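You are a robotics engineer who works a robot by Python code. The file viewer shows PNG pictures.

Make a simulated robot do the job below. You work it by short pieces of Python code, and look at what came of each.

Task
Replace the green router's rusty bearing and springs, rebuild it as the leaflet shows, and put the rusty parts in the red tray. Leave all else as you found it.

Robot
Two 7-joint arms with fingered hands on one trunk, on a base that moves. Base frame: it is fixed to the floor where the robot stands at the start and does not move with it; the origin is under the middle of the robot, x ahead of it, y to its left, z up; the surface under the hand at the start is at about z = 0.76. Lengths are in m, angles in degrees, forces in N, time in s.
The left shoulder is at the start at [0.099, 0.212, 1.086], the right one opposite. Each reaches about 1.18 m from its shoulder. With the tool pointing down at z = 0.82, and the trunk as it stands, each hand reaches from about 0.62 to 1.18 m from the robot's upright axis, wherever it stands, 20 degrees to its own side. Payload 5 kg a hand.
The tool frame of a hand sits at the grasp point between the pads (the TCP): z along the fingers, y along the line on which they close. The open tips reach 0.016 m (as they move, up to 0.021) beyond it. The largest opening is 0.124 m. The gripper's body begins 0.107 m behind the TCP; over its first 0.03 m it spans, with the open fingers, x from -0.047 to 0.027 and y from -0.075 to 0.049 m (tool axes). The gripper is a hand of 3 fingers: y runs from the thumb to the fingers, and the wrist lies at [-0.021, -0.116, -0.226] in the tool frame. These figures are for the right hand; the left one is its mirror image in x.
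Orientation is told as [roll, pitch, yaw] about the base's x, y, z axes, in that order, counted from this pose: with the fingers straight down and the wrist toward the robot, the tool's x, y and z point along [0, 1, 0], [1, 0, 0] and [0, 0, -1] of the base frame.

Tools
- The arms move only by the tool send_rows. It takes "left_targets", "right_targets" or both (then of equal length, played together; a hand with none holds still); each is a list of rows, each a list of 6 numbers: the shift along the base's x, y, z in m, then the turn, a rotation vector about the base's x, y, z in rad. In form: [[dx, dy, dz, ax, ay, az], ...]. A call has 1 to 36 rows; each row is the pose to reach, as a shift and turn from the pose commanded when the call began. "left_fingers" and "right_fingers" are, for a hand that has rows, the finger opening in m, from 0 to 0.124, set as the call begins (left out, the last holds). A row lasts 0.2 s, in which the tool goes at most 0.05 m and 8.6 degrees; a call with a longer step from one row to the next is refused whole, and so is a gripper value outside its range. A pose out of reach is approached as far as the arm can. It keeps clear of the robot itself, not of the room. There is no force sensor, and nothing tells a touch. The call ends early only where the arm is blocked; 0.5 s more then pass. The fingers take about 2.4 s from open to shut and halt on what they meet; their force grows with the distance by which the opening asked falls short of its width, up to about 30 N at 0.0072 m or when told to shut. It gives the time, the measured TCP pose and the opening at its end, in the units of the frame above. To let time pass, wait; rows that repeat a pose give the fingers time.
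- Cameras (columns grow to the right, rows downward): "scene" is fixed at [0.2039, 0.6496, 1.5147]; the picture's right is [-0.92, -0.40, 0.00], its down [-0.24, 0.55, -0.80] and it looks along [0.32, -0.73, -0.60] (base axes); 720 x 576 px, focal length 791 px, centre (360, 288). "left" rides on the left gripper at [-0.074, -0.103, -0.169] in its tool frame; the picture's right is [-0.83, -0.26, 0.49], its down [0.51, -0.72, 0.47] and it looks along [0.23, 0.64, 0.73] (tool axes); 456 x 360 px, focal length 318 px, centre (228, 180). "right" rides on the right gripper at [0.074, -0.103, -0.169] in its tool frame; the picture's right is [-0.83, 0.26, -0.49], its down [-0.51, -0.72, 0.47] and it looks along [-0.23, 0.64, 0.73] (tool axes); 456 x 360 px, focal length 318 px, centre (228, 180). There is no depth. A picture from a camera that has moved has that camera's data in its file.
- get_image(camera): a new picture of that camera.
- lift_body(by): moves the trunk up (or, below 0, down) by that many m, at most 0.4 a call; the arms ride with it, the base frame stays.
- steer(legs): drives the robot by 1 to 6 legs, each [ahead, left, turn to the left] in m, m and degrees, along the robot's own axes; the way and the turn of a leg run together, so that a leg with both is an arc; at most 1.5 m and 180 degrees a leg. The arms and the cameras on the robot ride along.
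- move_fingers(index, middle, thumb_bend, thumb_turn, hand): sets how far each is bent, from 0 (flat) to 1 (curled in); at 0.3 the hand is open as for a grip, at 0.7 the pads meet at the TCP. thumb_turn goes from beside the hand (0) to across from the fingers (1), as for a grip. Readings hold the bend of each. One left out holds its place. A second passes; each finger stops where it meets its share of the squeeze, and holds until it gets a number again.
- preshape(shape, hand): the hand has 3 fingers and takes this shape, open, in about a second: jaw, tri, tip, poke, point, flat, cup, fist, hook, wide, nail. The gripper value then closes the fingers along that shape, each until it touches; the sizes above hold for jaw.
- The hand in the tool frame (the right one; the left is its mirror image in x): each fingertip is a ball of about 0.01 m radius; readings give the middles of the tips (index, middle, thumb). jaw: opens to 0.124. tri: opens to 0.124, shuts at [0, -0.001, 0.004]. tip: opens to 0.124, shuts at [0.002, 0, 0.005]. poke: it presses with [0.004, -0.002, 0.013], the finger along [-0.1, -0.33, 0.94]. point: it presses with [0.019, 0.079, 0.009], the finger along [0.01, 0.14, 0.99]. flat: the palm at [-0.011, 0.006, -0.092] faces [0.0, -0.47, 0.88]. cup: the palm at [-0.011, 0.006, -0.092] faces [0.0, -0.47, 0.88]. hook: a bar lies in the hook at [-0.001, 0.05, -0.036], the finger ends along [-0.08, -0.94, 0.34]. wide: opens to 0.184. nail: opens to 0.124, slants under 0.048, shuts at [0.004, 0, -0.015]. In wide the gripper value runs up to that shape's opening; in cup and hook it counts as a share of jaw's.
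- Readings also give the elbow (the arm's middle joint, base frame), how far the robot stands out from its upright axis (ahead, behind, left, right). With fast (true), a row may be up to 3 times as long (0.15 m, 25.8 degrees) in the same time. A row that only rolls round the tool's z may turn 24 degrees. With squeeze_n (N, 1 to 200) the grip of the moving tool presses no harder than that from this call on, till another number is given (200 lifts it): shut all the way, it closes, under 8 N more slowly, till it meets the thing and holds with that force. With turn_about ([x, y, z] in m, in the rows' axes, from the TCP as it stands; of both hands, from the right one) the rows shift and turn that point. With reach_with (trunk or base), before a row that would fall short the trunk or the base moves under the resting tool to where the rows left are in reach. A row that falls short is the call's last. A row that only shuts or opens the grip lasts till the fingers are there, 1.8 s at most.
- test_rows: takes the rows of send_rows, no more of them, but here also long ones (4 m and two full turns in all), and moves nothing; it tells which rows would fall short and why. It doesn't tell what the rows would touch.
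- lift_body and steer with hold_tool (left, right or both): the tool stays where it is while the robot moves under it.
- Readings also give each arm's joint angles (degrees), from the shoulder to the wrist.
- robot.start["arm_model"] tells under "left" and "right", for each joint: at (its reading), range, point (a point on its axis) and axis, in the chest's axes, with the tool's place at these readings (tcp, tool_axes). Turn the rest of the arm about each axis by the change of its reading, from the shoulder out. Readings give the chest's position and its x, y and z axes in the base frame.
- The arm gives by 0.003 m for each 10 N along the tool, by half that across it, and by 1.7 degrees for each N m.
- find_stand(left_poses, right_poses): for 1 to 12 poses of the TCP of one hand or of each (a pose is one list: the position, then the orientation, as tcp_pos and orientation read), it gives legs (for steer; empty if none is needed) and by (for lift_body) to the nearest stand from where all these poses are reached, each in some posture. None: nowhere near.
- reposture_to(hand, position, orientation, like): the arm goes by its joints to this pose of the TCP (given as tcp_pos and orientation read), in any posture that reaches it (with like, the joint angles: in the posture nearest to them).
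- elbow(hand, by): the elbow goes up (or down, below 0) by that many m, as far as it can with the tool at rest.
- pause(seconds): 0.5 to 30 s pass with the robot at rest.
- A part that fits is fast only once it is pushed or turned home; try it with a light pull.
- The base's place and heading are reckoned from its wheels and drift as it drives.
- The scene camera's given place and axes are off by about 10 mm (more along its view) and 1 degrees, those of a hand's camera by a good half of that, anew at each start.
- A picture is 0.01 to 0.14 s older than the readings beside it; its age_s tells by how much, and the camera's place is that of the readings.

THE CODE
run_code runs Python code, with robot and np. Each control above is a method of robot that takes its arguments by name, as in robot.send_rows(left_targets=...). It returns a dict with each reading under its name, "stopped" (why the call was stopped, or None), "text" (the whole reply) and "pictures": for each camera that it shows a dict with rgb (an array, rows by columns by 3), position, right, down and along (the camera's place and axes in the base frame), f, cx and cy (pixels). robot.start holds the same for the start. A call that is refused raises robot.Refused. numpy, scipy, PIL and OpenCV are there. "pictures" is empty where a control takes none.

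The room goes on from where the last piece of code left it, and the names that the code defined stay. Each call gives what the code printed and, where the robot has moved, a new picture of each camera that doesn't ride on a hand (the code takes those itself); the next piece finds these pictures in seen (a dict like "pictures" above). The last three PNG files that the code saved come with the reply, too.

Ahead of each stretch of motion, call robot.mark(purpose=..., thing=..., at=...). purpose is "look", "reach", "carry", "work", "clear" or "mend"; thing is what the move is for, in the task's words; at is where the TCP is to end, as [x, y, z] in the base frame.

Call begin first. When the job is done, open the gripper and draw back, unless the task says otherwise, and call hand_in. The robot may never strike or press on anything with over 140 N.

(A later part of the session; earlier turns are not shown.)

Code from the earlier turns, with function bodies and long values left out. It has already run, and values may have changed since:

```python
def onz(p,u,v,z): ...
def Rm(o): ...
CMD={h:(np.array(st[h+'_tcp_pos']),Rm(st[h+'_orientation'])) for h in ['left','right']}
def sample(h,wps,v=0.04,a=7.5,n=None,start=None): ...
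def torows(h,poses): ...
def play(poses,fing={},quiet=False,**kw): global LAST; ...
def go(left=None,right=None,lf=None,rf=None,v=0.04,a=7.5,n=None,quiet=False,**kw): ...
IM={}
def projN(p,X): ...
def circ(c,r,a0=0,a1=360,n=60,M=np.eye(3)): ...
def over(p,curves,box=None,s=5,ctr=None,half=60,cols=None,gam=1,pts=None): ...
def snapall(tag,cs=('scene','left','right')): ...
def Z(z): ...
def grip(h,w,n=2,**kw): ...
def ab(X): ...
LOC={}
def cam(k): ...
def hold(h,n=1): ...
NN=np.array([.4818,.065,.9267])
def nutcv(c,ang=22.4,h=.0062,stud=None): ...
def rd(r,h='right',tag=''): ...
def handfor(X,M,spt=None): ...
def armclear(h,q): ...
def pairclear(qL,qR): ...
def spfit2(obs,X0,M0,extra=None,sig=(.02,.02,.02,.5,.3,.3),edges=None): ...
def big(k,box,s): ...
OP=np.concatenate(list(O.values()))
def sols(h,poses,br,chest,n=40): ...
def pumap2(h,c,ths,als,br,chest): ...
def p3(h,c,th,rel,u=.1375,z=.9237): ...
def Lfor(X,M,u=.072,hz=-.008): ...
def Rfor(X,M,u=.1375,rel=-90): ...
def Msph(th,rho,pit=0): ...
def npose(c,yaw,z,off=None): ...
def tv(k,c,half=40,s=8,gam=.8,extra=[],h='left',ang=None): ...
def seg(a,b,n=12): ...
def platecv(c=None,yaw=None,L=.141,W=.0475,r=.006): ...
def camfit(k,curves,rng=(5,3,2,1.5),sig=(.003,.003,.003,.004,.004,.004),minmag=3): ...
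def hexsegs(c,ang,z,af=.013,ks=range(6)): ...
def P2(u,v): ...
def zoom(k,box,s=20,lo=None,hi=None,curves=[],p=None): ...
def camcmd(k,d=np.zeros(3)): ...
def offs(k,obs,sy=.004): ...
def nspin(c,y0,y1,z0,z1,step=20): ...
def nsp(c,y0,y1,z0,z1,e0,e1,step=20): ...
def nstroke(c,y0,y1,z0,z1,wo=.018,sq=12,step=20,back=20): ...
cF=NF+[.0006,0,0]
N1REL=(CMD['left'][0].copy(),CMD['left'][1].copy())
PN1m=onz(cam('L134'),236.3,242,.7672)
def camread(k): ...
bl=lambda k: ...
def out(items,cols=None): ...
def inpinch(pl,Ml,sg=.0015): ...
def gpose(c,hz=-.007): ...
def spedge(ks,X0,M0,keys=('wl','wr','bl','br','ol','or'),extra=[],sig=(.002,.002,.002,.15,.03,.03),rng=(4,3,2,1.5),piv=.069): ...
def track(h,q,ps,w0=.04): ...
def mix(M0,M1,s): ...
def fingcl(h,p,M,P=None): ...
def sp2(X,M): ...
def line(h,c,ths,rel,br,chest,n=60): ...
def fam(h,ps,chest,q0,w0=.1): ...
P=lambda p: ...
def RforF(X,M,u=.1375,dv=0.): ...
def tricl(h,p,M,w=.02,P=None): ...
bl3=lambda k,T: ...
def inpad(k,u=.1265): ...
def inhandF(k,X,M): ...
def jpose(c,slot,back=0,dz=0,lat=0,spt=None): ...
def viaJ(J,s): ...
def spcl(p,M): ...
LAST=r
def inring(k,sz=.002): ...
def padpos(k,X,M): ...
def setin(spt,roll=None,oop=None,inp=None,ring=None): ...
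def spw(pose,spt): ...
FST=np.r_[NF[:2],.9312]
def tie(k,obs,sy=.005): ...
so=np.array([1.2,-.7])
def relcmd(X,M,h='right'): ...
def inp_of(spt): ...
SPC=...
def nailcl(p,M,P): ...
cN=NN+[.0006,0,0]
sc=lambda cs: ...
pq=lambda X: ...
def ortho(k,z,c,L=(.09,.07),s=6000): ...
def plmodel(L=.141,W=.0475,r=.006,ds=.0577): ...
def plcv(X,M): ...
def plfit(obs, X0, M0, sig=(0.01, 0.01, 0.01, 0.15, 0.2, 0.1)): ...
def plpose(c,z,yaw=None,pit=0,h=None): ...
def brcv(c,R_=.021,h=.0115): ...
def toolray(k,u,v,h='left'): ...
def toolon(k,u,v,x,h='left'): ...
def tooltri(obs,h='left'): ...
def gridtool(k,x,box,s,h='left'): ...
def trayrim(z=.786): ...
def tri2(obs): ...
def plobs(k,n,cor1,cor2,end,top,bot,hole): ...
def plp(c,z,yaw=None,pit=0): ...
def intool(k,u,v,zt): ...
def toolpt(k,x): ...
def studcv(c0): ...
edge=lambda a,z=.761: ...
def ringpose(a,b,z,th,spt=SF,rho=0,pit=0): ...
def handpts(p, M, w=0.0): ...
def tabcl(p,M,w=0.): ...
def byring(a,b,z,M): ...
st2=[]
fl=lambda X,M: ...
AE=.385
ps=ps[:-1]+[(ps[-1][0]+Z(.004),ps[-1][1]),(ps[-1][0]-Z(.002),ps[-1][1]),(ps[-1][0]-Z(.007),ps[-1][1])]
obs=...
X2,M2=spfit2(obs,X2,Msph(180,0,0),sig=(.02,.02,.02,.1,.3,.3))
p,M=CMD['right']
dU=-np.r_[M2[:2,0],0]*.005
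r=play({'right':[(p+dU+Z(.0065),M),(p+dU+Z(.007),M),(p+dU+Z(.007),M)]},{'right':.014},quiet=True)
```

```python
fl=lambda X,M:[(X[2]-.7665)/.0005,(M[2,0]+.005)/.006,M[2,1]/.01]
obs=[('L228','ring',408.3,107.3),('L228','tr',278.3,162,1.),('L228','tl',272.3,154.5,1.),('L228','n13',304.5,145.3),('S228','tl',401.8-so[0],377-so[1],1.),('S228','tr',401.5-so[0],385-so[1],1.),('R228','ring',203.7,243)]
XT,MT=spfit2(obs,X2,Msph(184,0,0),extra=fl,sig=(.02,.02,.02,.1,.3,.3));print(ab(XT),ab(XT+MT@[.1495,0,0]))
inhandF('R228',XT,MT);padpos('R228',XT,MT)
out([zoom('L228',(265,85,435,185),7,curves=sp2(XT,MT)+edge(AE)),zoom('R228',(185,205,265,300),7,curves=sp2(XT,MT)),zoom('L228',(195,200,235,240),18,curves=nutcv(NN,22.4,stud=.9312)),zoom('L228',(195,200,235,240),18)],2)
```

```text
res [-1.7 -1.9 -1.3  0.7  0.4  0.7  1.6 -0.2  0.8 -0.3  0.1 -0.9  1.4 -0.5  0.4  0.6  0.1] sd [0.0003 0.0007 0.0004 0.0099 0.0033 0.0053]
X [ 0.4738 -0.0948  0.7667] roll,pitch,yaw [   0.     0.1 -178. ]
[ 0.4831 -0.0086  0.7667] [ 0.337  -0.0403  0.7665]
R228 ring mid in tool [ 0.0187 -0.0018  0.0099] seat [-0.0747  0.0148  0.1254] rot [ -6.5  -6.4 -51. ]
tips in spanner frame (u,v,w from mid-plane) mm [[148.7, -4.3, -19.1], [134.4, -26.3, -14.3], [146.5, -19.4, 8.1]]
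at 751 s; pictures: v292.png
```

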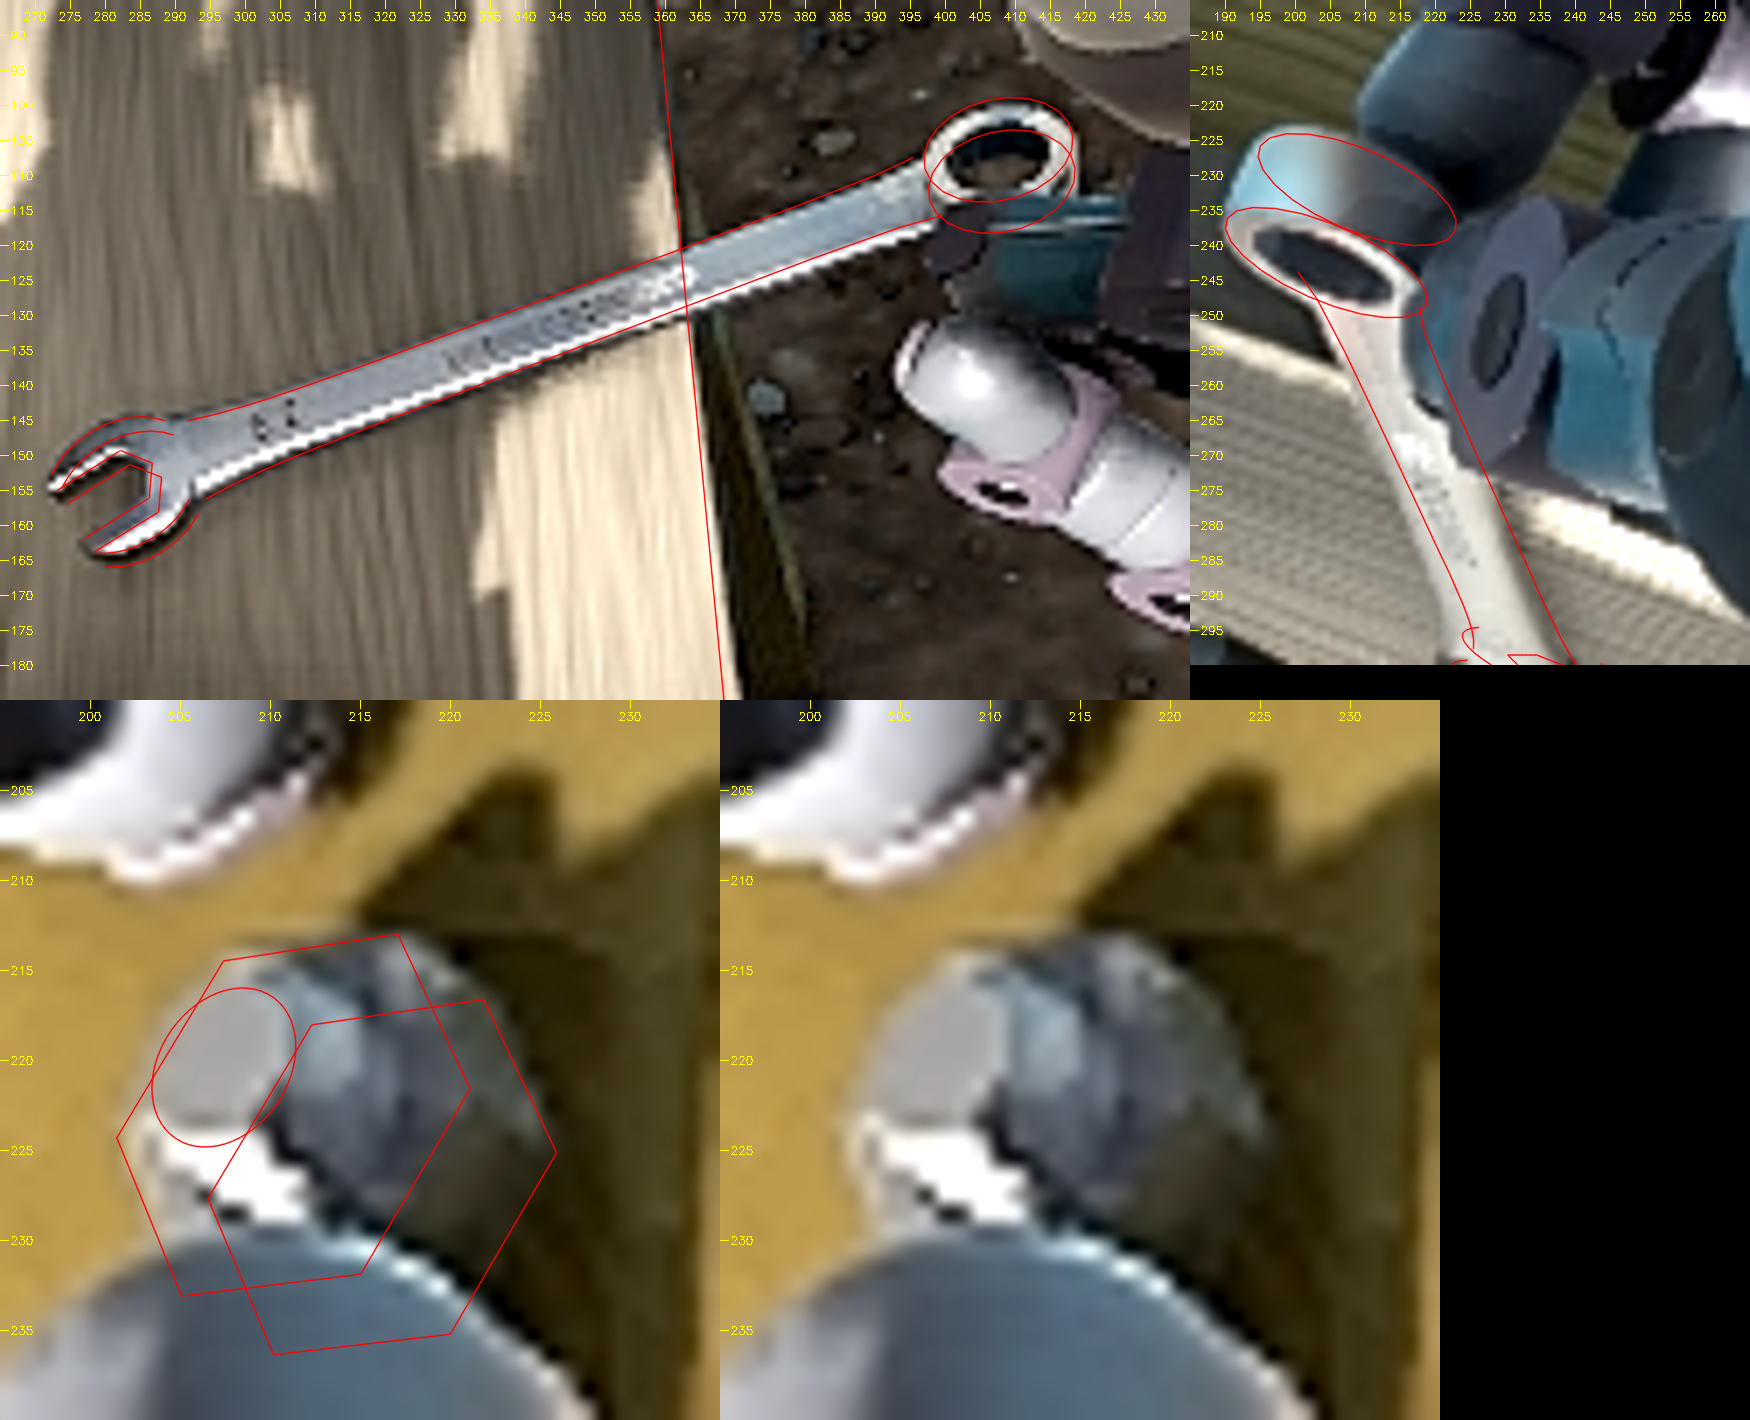

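```python
SF=setin(SPC,roll=-6,oop=0,inp=5,ring=[.0115,0.,.005])
pF=handfor(XT,MT,SF);vdir=MT[:,1]
p,M=CMD['right'];eR=np.array([-.0004,.0008,.004])
pW=(pF[0]-vdir*.034-eR,pF[1])
ps=sample('right',[(p-vdir*.014+MT[:,0]*.002,M,.008),pW],v=.02)
qR=np.array(LAST['right_joint angles']);qL=np.array(LAST['left_joint angles'])
for (a,b),(q,e) in zip(ps,track('right',qR,ps)):
    T=a+np.array([[.0115,.02,.004],[-.012,.02,.004],[0,-.02,.002]])@b.T
    print(round(e,4),q.round(),'pair',round(pairclear(qL,q),3),'tab',tabcl(a,b,.02).min(),(((T-XT)@MT+[0,0,.00275])*1e3).round().tolist())
r=robot.test_rows(right_targets=torows('right',ps));print(r['text'][:300])
# left arm at the far end of a stroke against the right at stand-by
qq=track('left',qL,[npose(cN,y,.915) for y in(-90,-110,-130,-153)])
print([round(pairclear(a,q),3) for a,e in qq])
```

```text
0.0 [ 121.  -13. -144.  125.   62. -111.    8.] pair 0.058 tab 0.028 [[147.0, -11.0, -28.0], [133.0, -29.0, -29.0], [146.0, -25.0, 11.0]]
0.0 [ 121.  -14. -144.  124.   63. -110.    8.] pair 0.056 tab 0.03 [[148.0, -18.0, -28.0], [134.0, -36.0, -29.0], [147.0, -33.0, 11.0]]
0.0 [ 121.  -14. -142.  122.   67. -109.    9.] pair 0.053 tab 0.03 [[149.0, -21.0, -28.0], [133.0, -38.0, -28.0], [147.0, -35.0, 11.0]]
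0.0 [ 122.  -14. -141.  119.   72. -108.   10.] pair 0.049 tab 0.028 [[149.0, -22.0, -27.0], [131.0, -37.0, -28.0], [145.0, -35.0, 12.0]]
0.0 [ 122.  -13. -139.  116.   77. -107.   11.] pair 0.043 tab 0.026 [[150.0, -23.0, -27.0], [130.0, -36.0, -27.0], [144.0, -36.0, 12.0]]
0.0 [ 122.  -12. -138.  113.   82. -106.   12.] pair 0.035 tab 0.025 [[150.0, -24.0, -26.0], [129.0, -35.0, -26.0], [143.0, -36.0, 13.0]]
0.0 [ 123.  -10. -137.  110.   86. -105.   13.] pair 0.026 tab 0.023 [[150.0, -26.0, -26.0], [128.0, -33.0, -26.0], [142.0, -36.0, 14.0]]
0.0 [ 123.   -9. -136.  107.   90. -105.   14.] pair 0.015 tab 0.022 [[150.0, -27.0, -25.0], [127.0, -32.0, -25.0], [140.0, -37.0, 14.0]]
0.0 [ 123.   -8. -135.  104.   94. -104.   15.] pair 0.003 tab 0.021 [[150.0, -29.0, -25.0], [126.0, -31.0, -25.0], [139.0, -37.0, 15.0]]
0.0 [ 122.   -6. -134.  102.   98. -104.   16.] pair -0.01 tab 0.014 [[149.0, -31.0, -24.0], [126.0, -30.0, -24.0], [138.0, -37.0, 15.0]]
0.0 [ 122.   -5. -133.  100.  100. -104.   17.] pair -0.015 tab 0.008 [[149.0, -32.0, -24.0], [126.0, -30.0, -24.0], [137.0, -37.0, 16.0]]
right hand would fall short: row 11 (row 11: the arm would meet the other arm; short by 0.001 m and 3.0 degrees; the last pose is in reach with the trunk moved by 0.05 m; with reach_with the robot looks for a place from which the rows are in reach)
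right fingertips at the last pose, as now bent (bas
[np.float64(-0.022), np.float64(-0.031), np.float64(-0.039), np.float64(-0.047)]
at 751 s; pictures: scene
```

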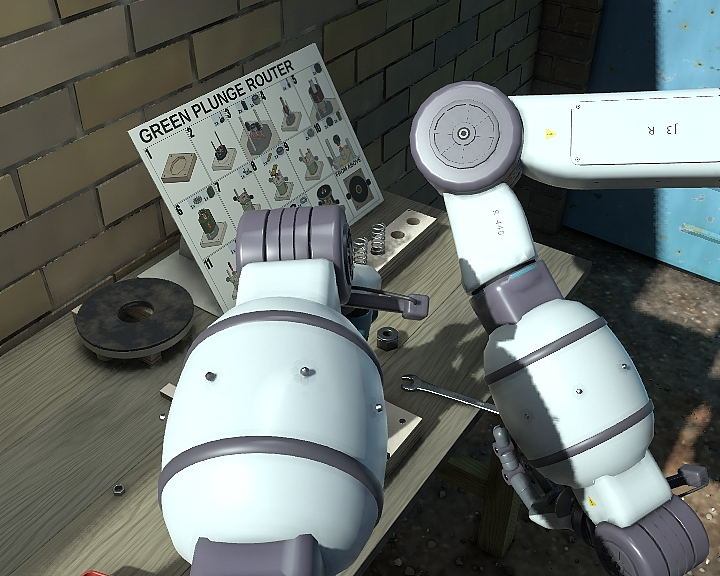

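```python
p,M=CMD['right'];pb=p-vdir*.024+MT[:,0]*.004
robot.mark(purpose='clear',thing='spanner',at=[float(v) for v in pb])
ps=sample('right',[(pb,M,.008)])
pl=[npose(cN,-75+20*s,.916-.001*s) for s in np.linspace(0,1,len(ps)+1)[1:]]
r=play({'right':ps,'left':pl},{'right':.02},quiet=True);rd(r)
snapall(229,('left',))
robot.mark(purpose='work',thing='near plate nut',at=[float(v) for v in npose(cN,-153,.915)[0]])
r=nstroke(cN,-55,-153,.915,.9148,sq=14)
snapall(230,('scene',))
LOC['L229']=camread('L229')
out([zoom(k,(342,352,368,380),18,curves=sc(nutcv(np.r_[NN[:2],.9267],22.4))) for k in ['S223_3','S230']]+[zoom('L229',(195,200,235,240),13,curves=nutcv(NN,22.4,stud=.9312)),big('S230',(380,350,560,480),4)],4)
```

```text
t 752.6 w 0.0196 [0.3232, -0.0551, 0.7588] [172.8, 80.7, -43.7] err [-0.4  1.   4.4] [0.0125, 0.0193, 0.0051] [-0.0003, -0.0209, 0.0035] None 
t 755.1 w 0.0051 d0 [-1.7 -0.3  2.7] d1 [-2.  -1.9  3.1] [-0.0062, 0.0124, -0.014] [-0.003, -0.0153, -0.017] [0.2, -0.1, -153.0]
at 755 s; pictures: scene, v293.png
```

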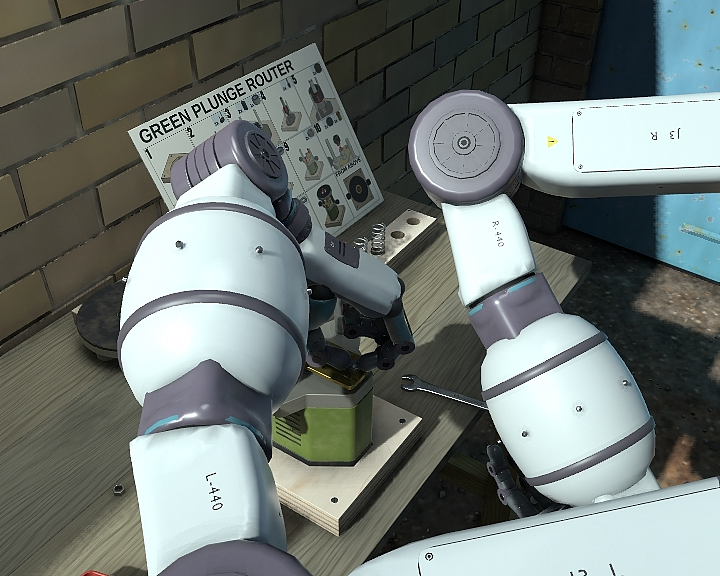

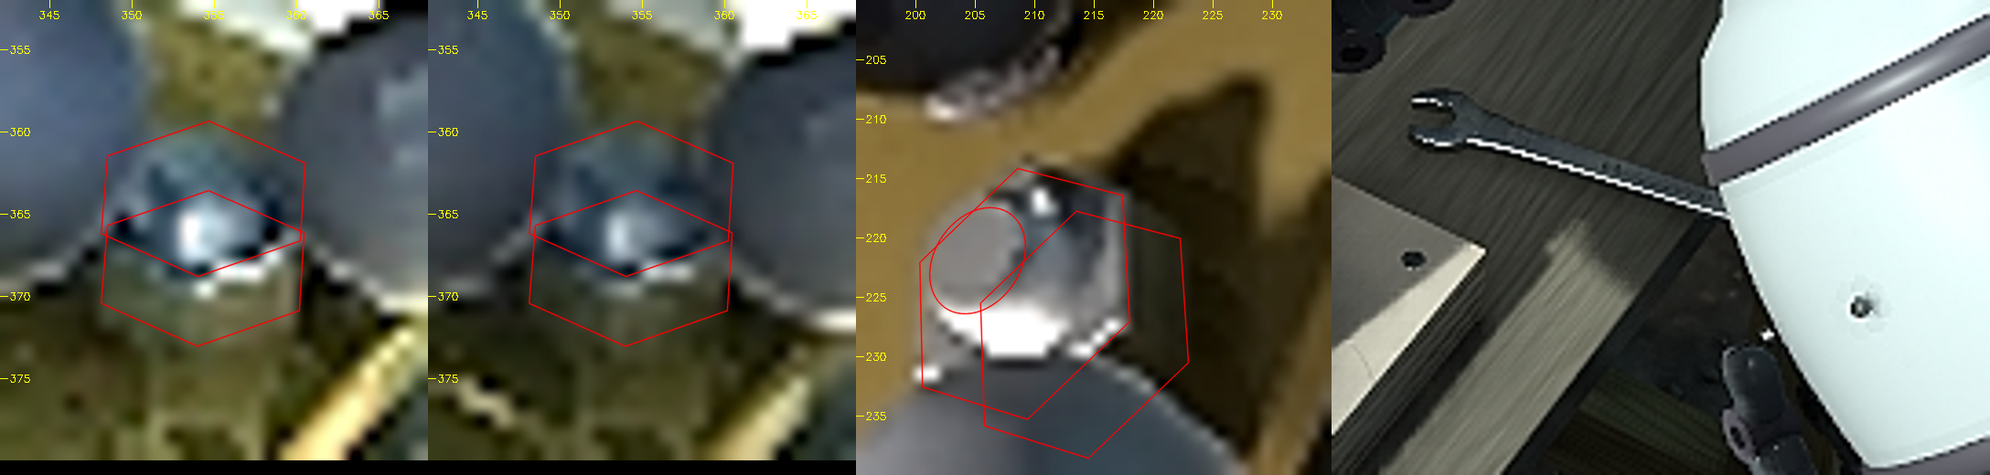

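```python
pl=hold('left',1)+[npose(cN,-153+78*s,.9148+.0012*s) for s in np.linspace(0,1,6)[1:]]
r=play({'left':pl},{'left':.02},quiet=True);rd(r,'left')
snapall(231,('left',));LOC['L231']=camread('L231')
out([zoom('L228',(195,200,235,240),20),zoom('L231',(195,200,235,240),20),zoom('L228',(195,200,235,240),20,curves=nutcv(NN,22.4,stud=.9312)),zoom('L231',(195,200,235,240),20,curves=nutcv(NN,22.4,stud=.9312))],2)
```

```text
t 757.6 w 0.0206 [0.4854, 0.0656, 0.9208] [-0.1, 0.1, -74.8] err [-1.  -0.   4.8] [-0.0047, 0.0201, -0.0141] [-0.0037, -0.0207, -0.0171] None
at 758 s; pictures: scene, v294.png
```

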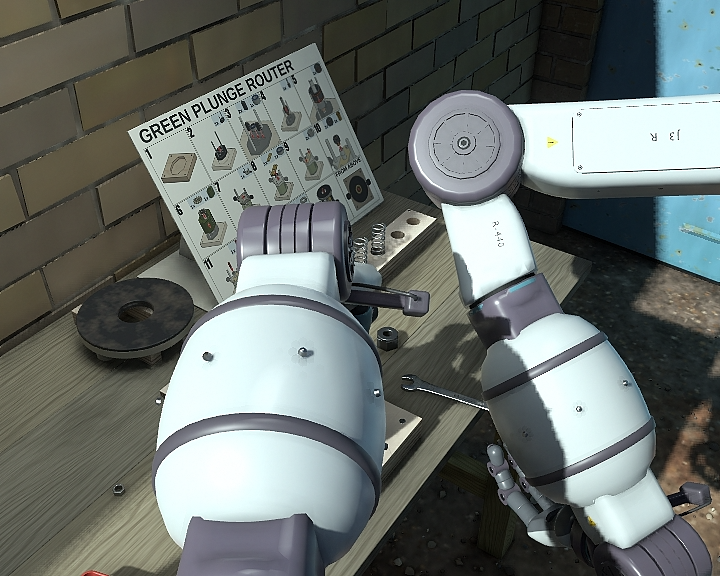

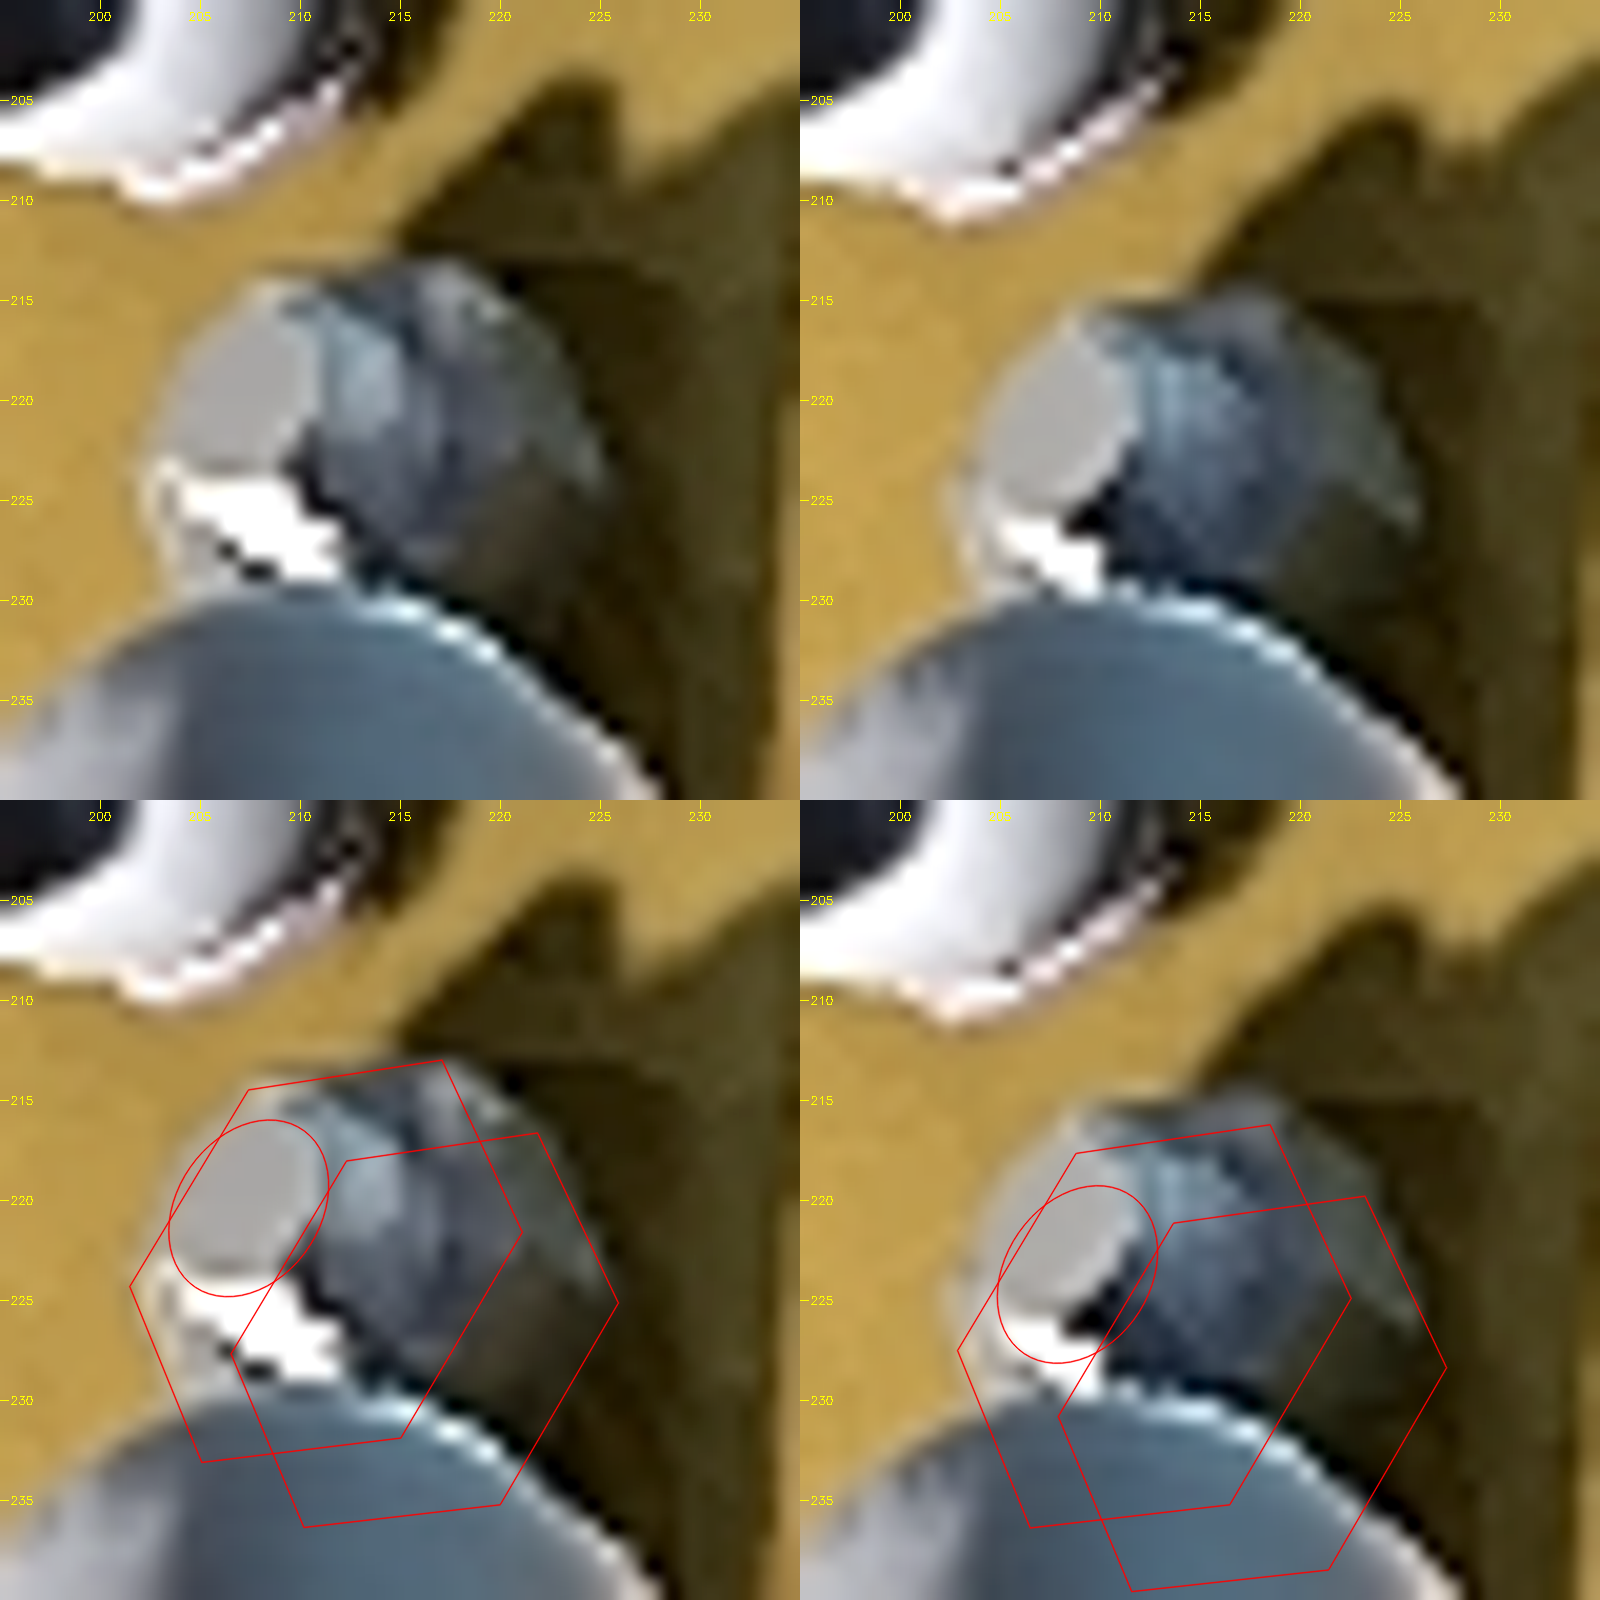

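```python
p,M=CMD['left'];pn,Mn=N1REL
robot.mark(purpose='reach',thing='second plate nut',at=[float(v) for v in pn])
Mm=Rm([0,0,-68])
wps=[(p+Z(.022),M,.014),(np.r_[.476,.11,.968],Mm,.03),(np.r_[.485,.19,.975],Mn),(np.r_[.58,.255,.95],Mn),(np.r_[.69,.225,.85],Mn),(np.r_[pn[:2],.80],Mn,.03),(np.r_[pn[:2],.780],Mn,.015)]
ps=sample('left',wps);q=np.array(LAST['left_joint angles']);qR=np.array(LAST['right_joint angles'])
print([(min(nailcl(a,b,OP)),round(armclear('left',qq),3),round(pairclear(qq,qR),3)) for (a,b),(qq,e) in zip(ps,track('left',q,ps))])
assert min(min(nailcl(a,b,OP)) for a,b in ps[2:])>.008
r=play({'left':ps},{'left':.024},quiet=True);rd(r,'left')
snapall(232,('left',));LOC['L232']=camread('L232')
out([IM['L232']['rgb'],zoom('L232',(205,210,255,260),18,curves=nutcv(PN1m,-62))])
```

```text
[(np.float64(0.0052), np.float64(0.018), np.float64(0.053)), (np.float64(0.0083), np.float64(0.023), np.float64(0.049)), (np.float64(0.0305), np.float64(0.039), np.float64(0.06)), (np.float64(0.045), np.float64(0.042), np.float64(0.076)), (np.float64(0.024), np.float64(0.043), np.float64(0.11)), (np.float64(0.0337), np.float64(0.061), np.float64(0.145)), (np.float64(0.0353), np.float64(0.063), np.float64(0.18)), (np.float64(0.0544), np.float64(0.078), np.float64(0.215)), (np.float64(0.0689), np.float64(0.101), np.float64(0.251)), (np.float64(0.0616), np.float64(0.094), np.float64(0.267)), (np.float64(0.0701), np.float64(0.087), np.float64(0.272)), (np.float64(0.0908), np.float64(0.092), np.float64(0.278)), (np.float64(0.1117), np.float64(0.104), np.float64(0.288)), (np.float64(0.1186), np.float64(0.108), np.float64(0.293)), (np.float64(0.1265), np.float64(0.091), np.float64(0.3)), (np.float64(0.1276), np.float64(0.075), np.float64(0.302)), (np.float64(0.1283), np.float64(0.069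), np.float64(0.303))]
 t 761.5 w 0.0232 [0.7154, 0.2126, 0.7854] [0.1, 0.0, -62.0] err [-2.5  0.4  5.4] [-0.0053, 0.0217, -0.0143] [-0.0023, -0.0232, -0.0165] None
at 761 s; pictures: scene, v295.png
```

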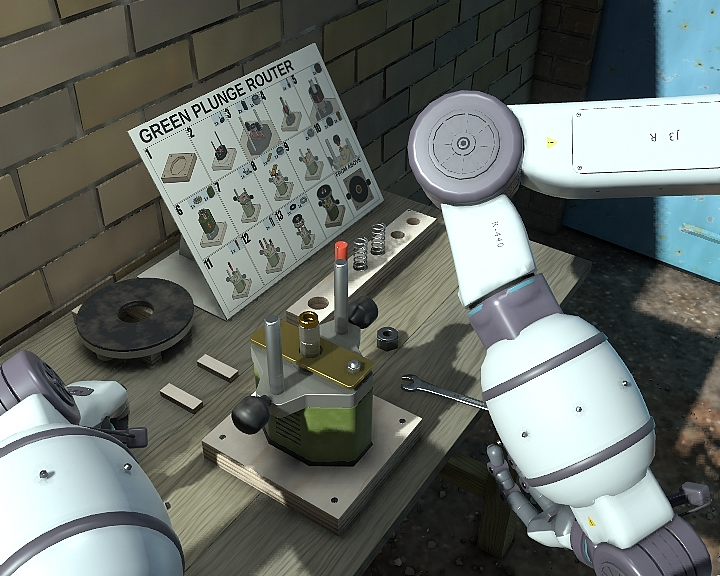

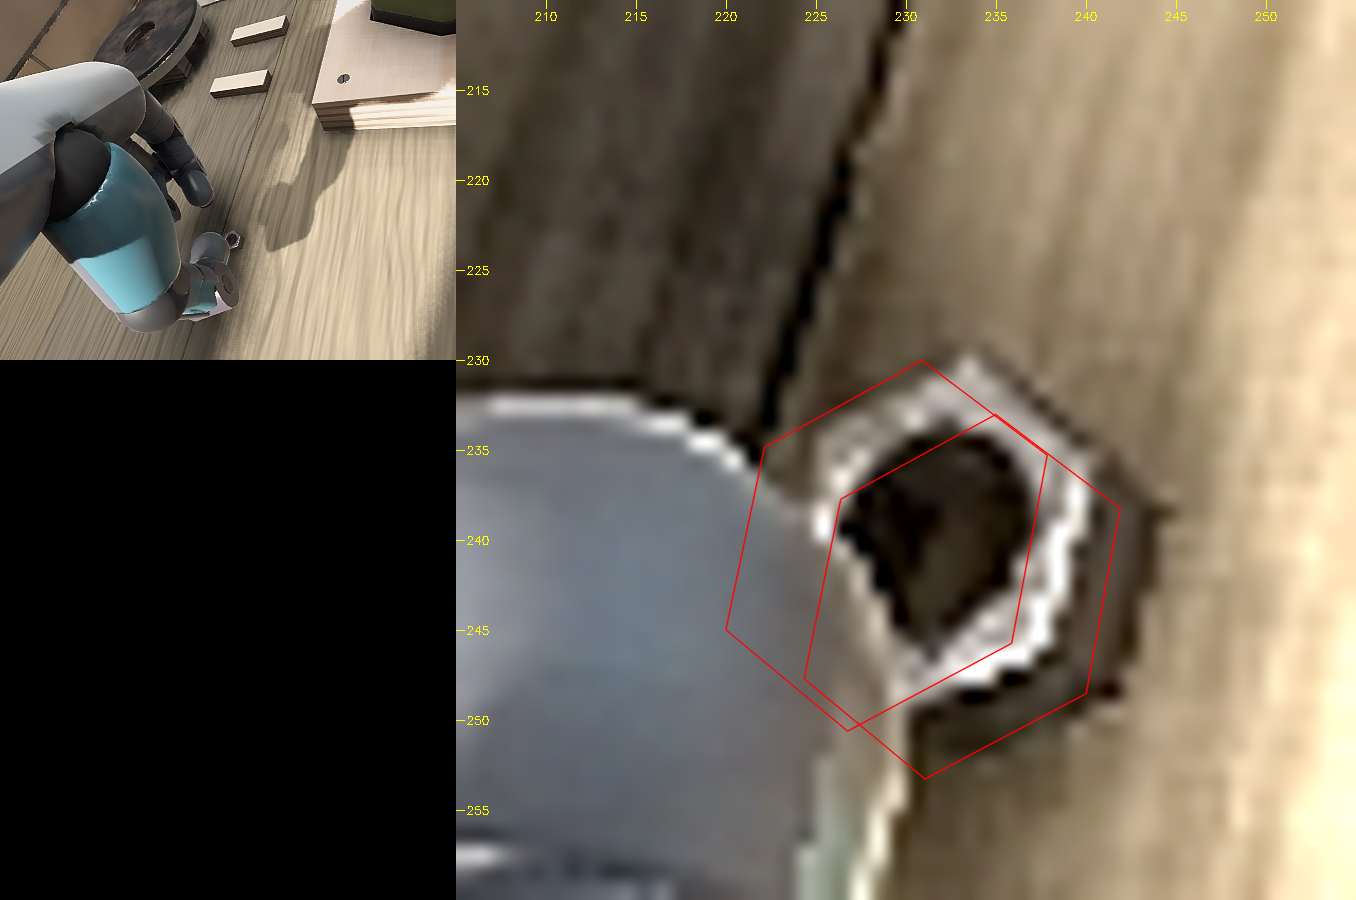

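```python
t=intool('L232',231.3,240.1,.7854-.7672);print(t)
p,M=CMD['left'];d=M@np.r_[t[:2]-[-.0046,.0000],0];print(d)
pg=np.r_[(p+d)[:2],.7545]
r=go(left=[(pg+Z(.007),M,.012),(pg,M,.004)],quiet=True);rd(r,'left')
snapall(233,('left',))
r=grip('left',0.,n=4,squeeze_n=10)
snapall(234,('left',))
ims=[]
for k in ('L233','L234'):
    l=IM[k]['last'];X=toolpt(k,np.array([-.0046,.0,l['left_tcp_pos'][2]-.7672]))
    ims.append(zoom(k,(190,195,245,250),16,curves=nutcv(X,-62)+[circ(X,.0041)],p=camread(k)))
out(ims,2)
```

```text
[-0.0039 -0.0017  0.0182]
[-0.0002  0.0018  0.    ]
 t 762.7 w 0.0232 [0.7154, 0.2134, 0.759] [0.1, 0.0, -62.0] err [-2.3 -0.7  4.5] [-0.0053, 0.0217, -0.0143] [-0.0023, -0.0232, -0.0165] None 
left t 764.8 w 0.0048 tips [[-0.006, 0.0117, -0.0141], [0.0114, -0.0034, -0.0677], [-0.0031, -0.0148, -0.0154]] err [-2.4 -0.9  4.6] [0.1, 0.0, -62.0] None
at 765 s; pictures: scene, v296.png
```

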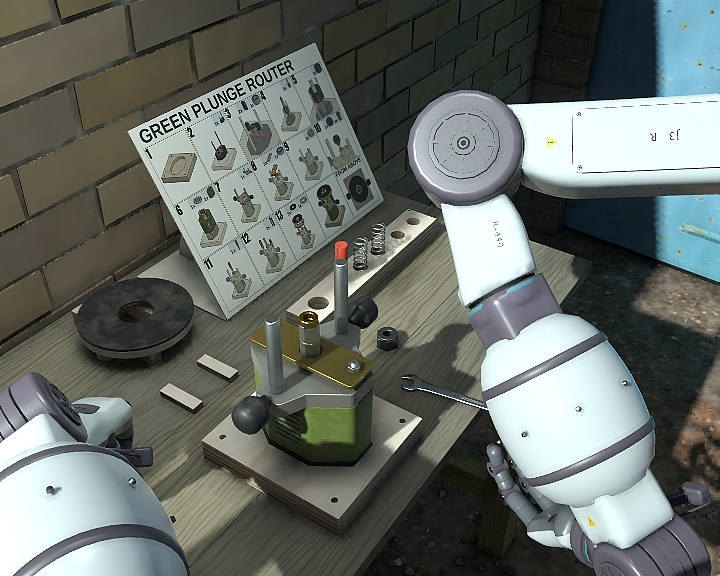

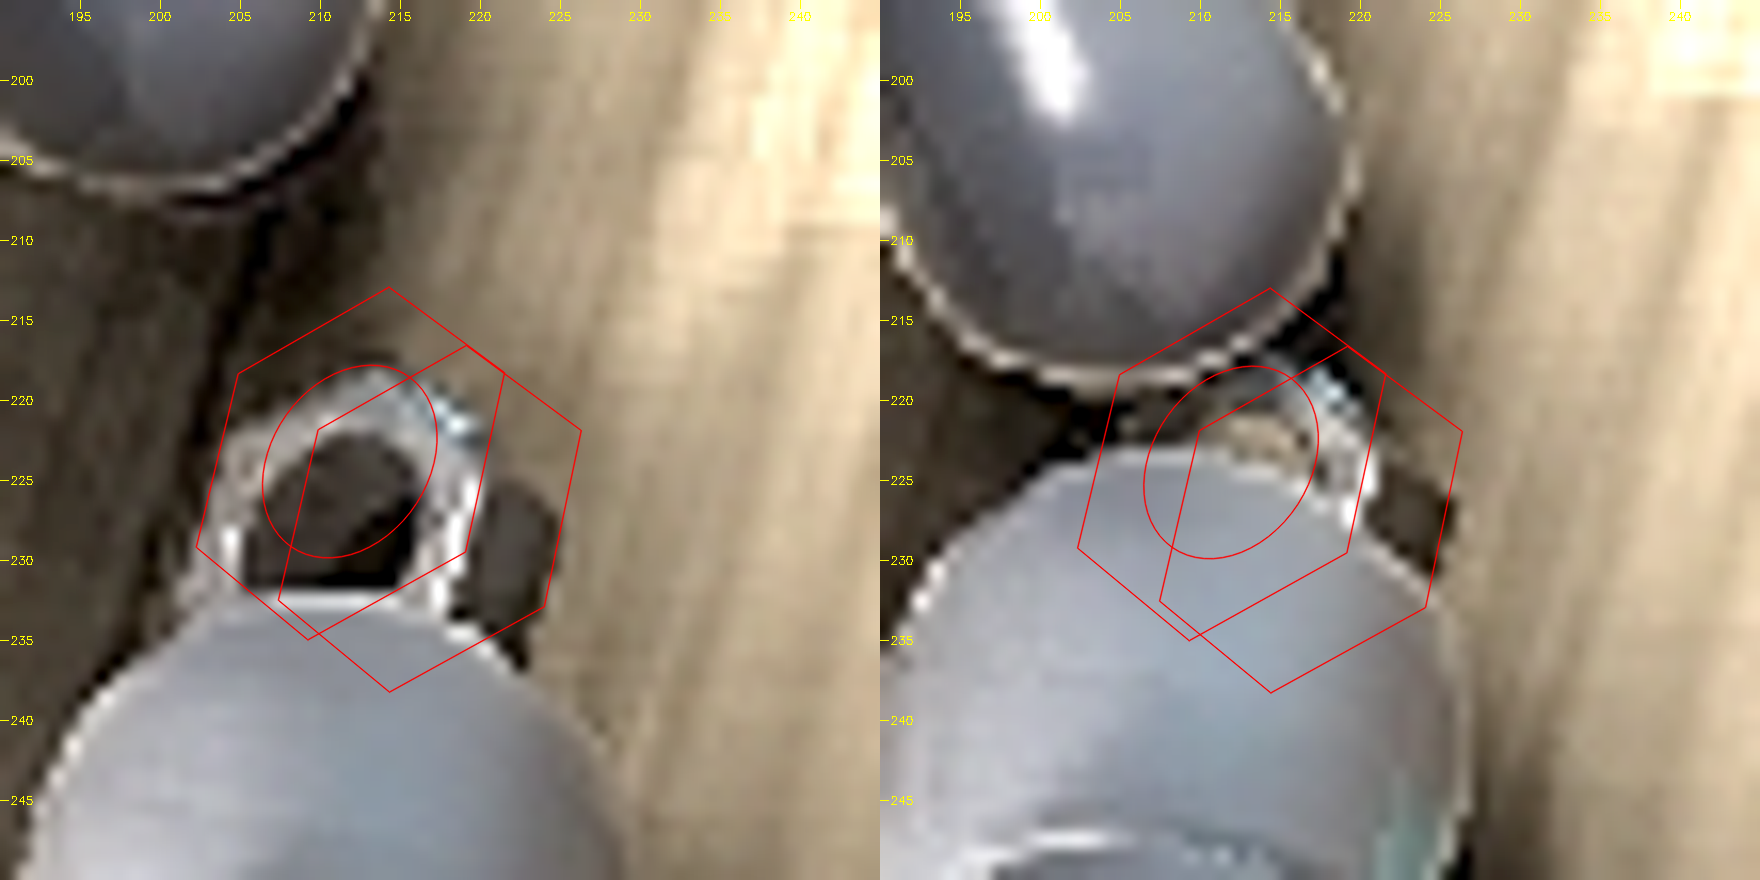

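```python
p,M=CMD['left'];x=np.array([-.003,-.0022,-.0082])
ph,Mh=npose(cF[:2]+[.0012,0],-40,.9365,x)
robot.mark(purpose='carry',thing='second plate nut',at=[float(v) for v in ph-Z(.018)])
wps=[(p+Z(.016),M,.008),(np.r_[.705,.17,.87],mix(M,Mh,.4)),(np.r_[.665,.085,.955],mix(M,Mh,.9)),(ph+[.02,0,.014],Mh,.03),(ph,Mh,.014)]
ps=sample('left',wps);q=np.array(LAST['left_joint angles']);qR=np.array(LAST['right_joint angles'])
cl=[(min(nailcl(a,b,OP)),round(armclear('left',qq),3),round(pairclear(qq,qR),3)) for (a,b),(qq,e) in zip(ps,track('left',q,ps))];print(np.array(cl).T)
assert np.array(cl).min()>.006
r=play({'left':ps},quiet=True,squeeze_n=14);rd(r,'left')
snapall(235,('left',));k='L235';c=camread(k);X=toolpt(k,x);print(X)
out([zoom(k,(198,205,248,252),20,curves=nutcv(X,-40)+[circ(X,.0041),circ(X-Z(.0062),.0041)]+studcv(FST),p=c),zoom(k,(198,205,248,252),20)])
```

```text
[[0.1333 0.1315 0.121  0.1071 0.094  0.0743 0.0592 0.0437 0.0386 0.0312 0.0278 0.021  0.0182]
 [0.048  0.056  0.076  0.081  0.088  0.071  0.067  0.083  0.093  0.079  0.068  0.056  0.051 ]
 [0.308  0.306  0.292  0.266  0.242  0.21   0.174  0.14   0.108  0.078  0.057  0.051  0.048 ]]
 t 767.9 w 0.0039 [0.6, 0.0463, 0.9409] [-0.2, 0.1, -40.0] err [-1.3 -1.9  4.4] [-0.007, 0.0107, -0.0143] [-0.0031, -0.0148, -0.0154] None 
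[0.5964 0.0454 0.9491]
at 768 s; pictures: scene, v297.png
```

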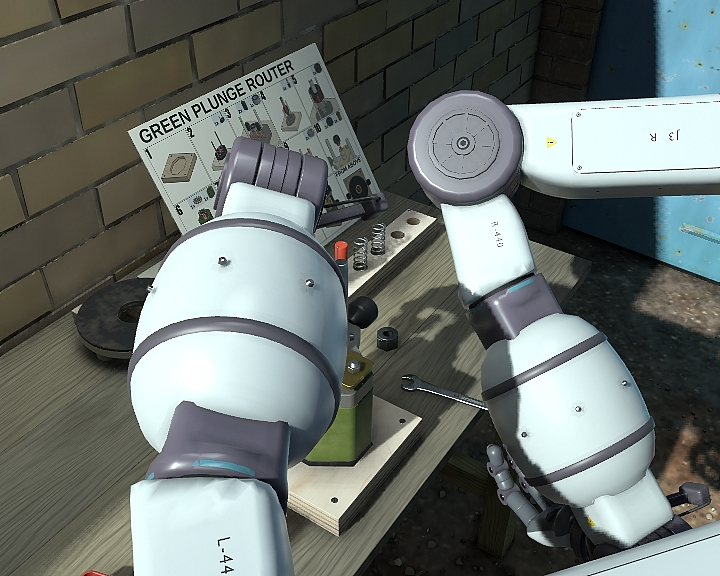

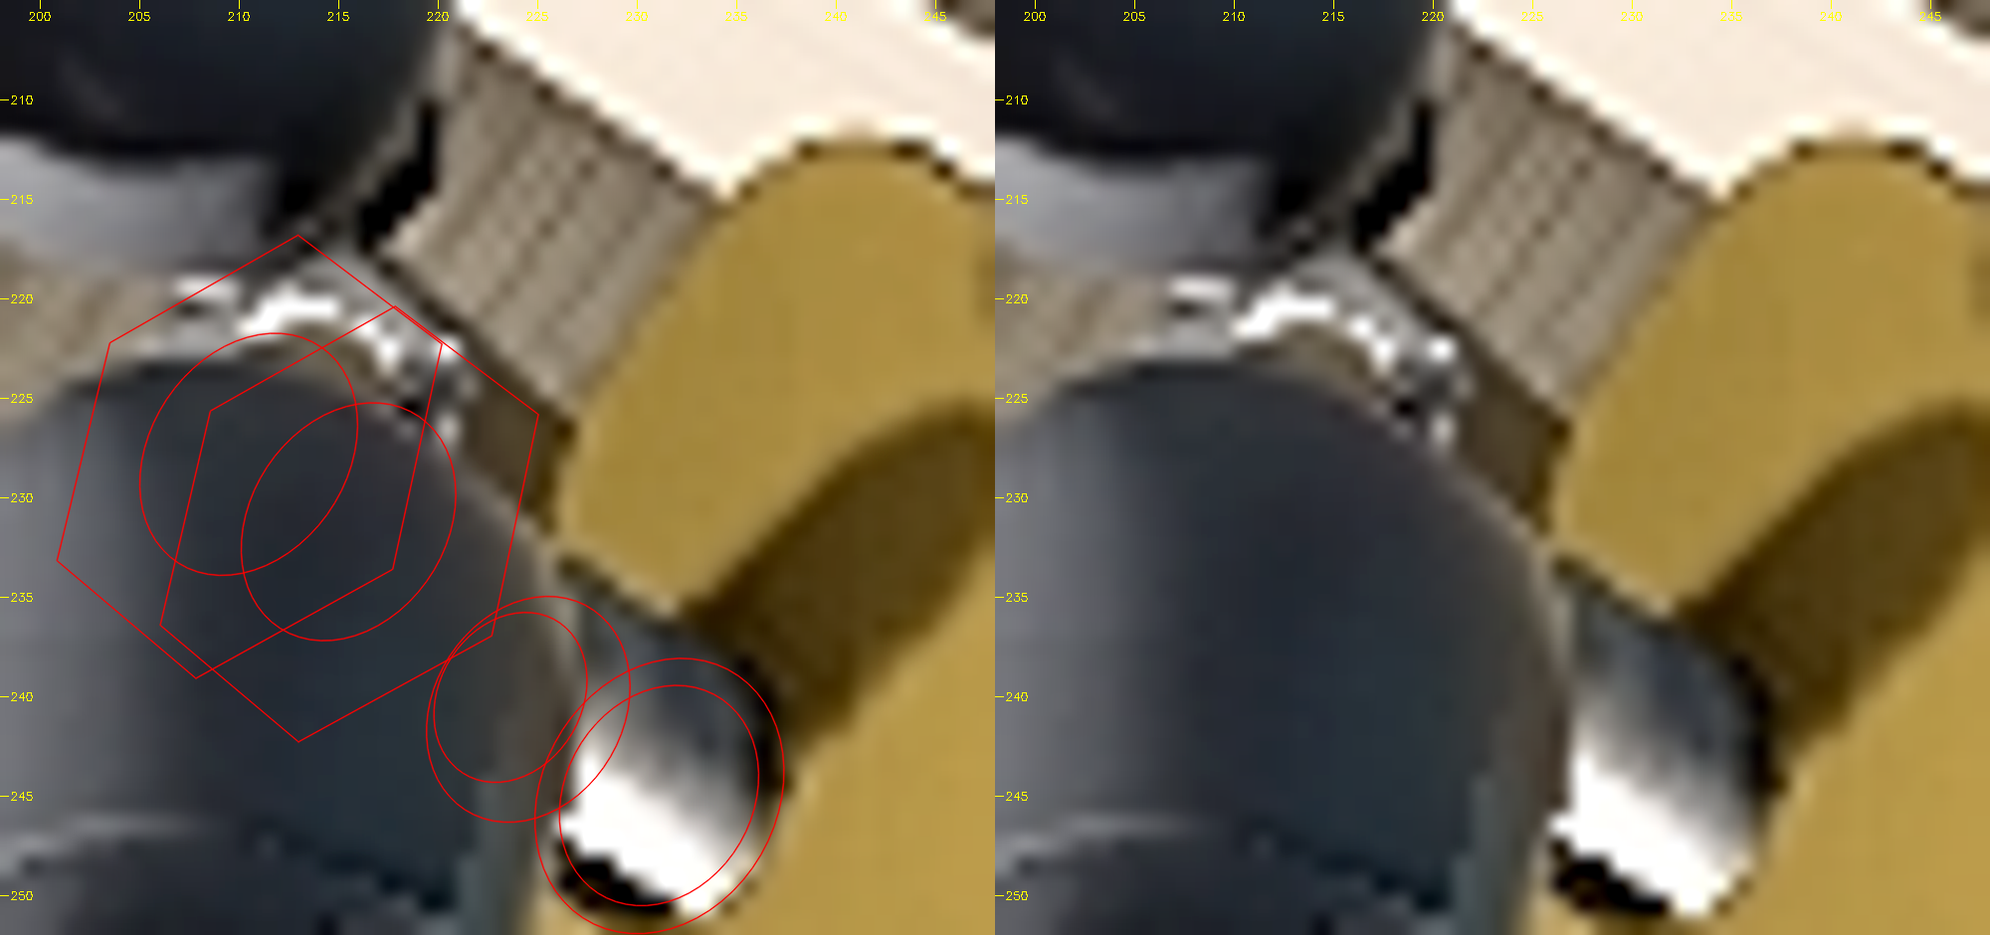

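```python
u,v=projN(c,X);x=intool(k,u+1.5,v+.3,-.0082);X=toolpt(k,x);H=onz(c,231.7,243.2,.9207);print(x,X,H)
p,M=CMD['left'];d=np.r_[(H-X)[:2],0];dz=.9386-X[2]
r=go(left=[(p+d+Z(dz/2),M,.005),(p+d+Z(dz),M,.004)],quiet=True);rd(r,'left')
snapall(236,('left',));k='L236';c=camread(k);X=toolpt(k,x);print(X)
out([zoom(k,(198,205,243,247),22,curves=nutcv(X,-40)+[circ(X,.0041),circ(X-Z(.0062),.0041)]+studcv(X),p=c),zoom(k,(198,205,243,247),22)])
```

```text
[-0.004  -0.003  -0.0082] [0.5952 0.0452 0.9491] [0.5961 0.0461 0.9207]
 t 768.9 w 0.0041 [0.5996, 0.0488, 0.9299] [-0.2, 0.1, -40.0] err [-2.5 -0.3  3.9] [-0.007, 0.0107, -0.0143] [-0.0031, -0.0148, -0.0154] None 
[0.5948 0.0477 0.9381]
at 769 s; pictures: scene, v298.png
```

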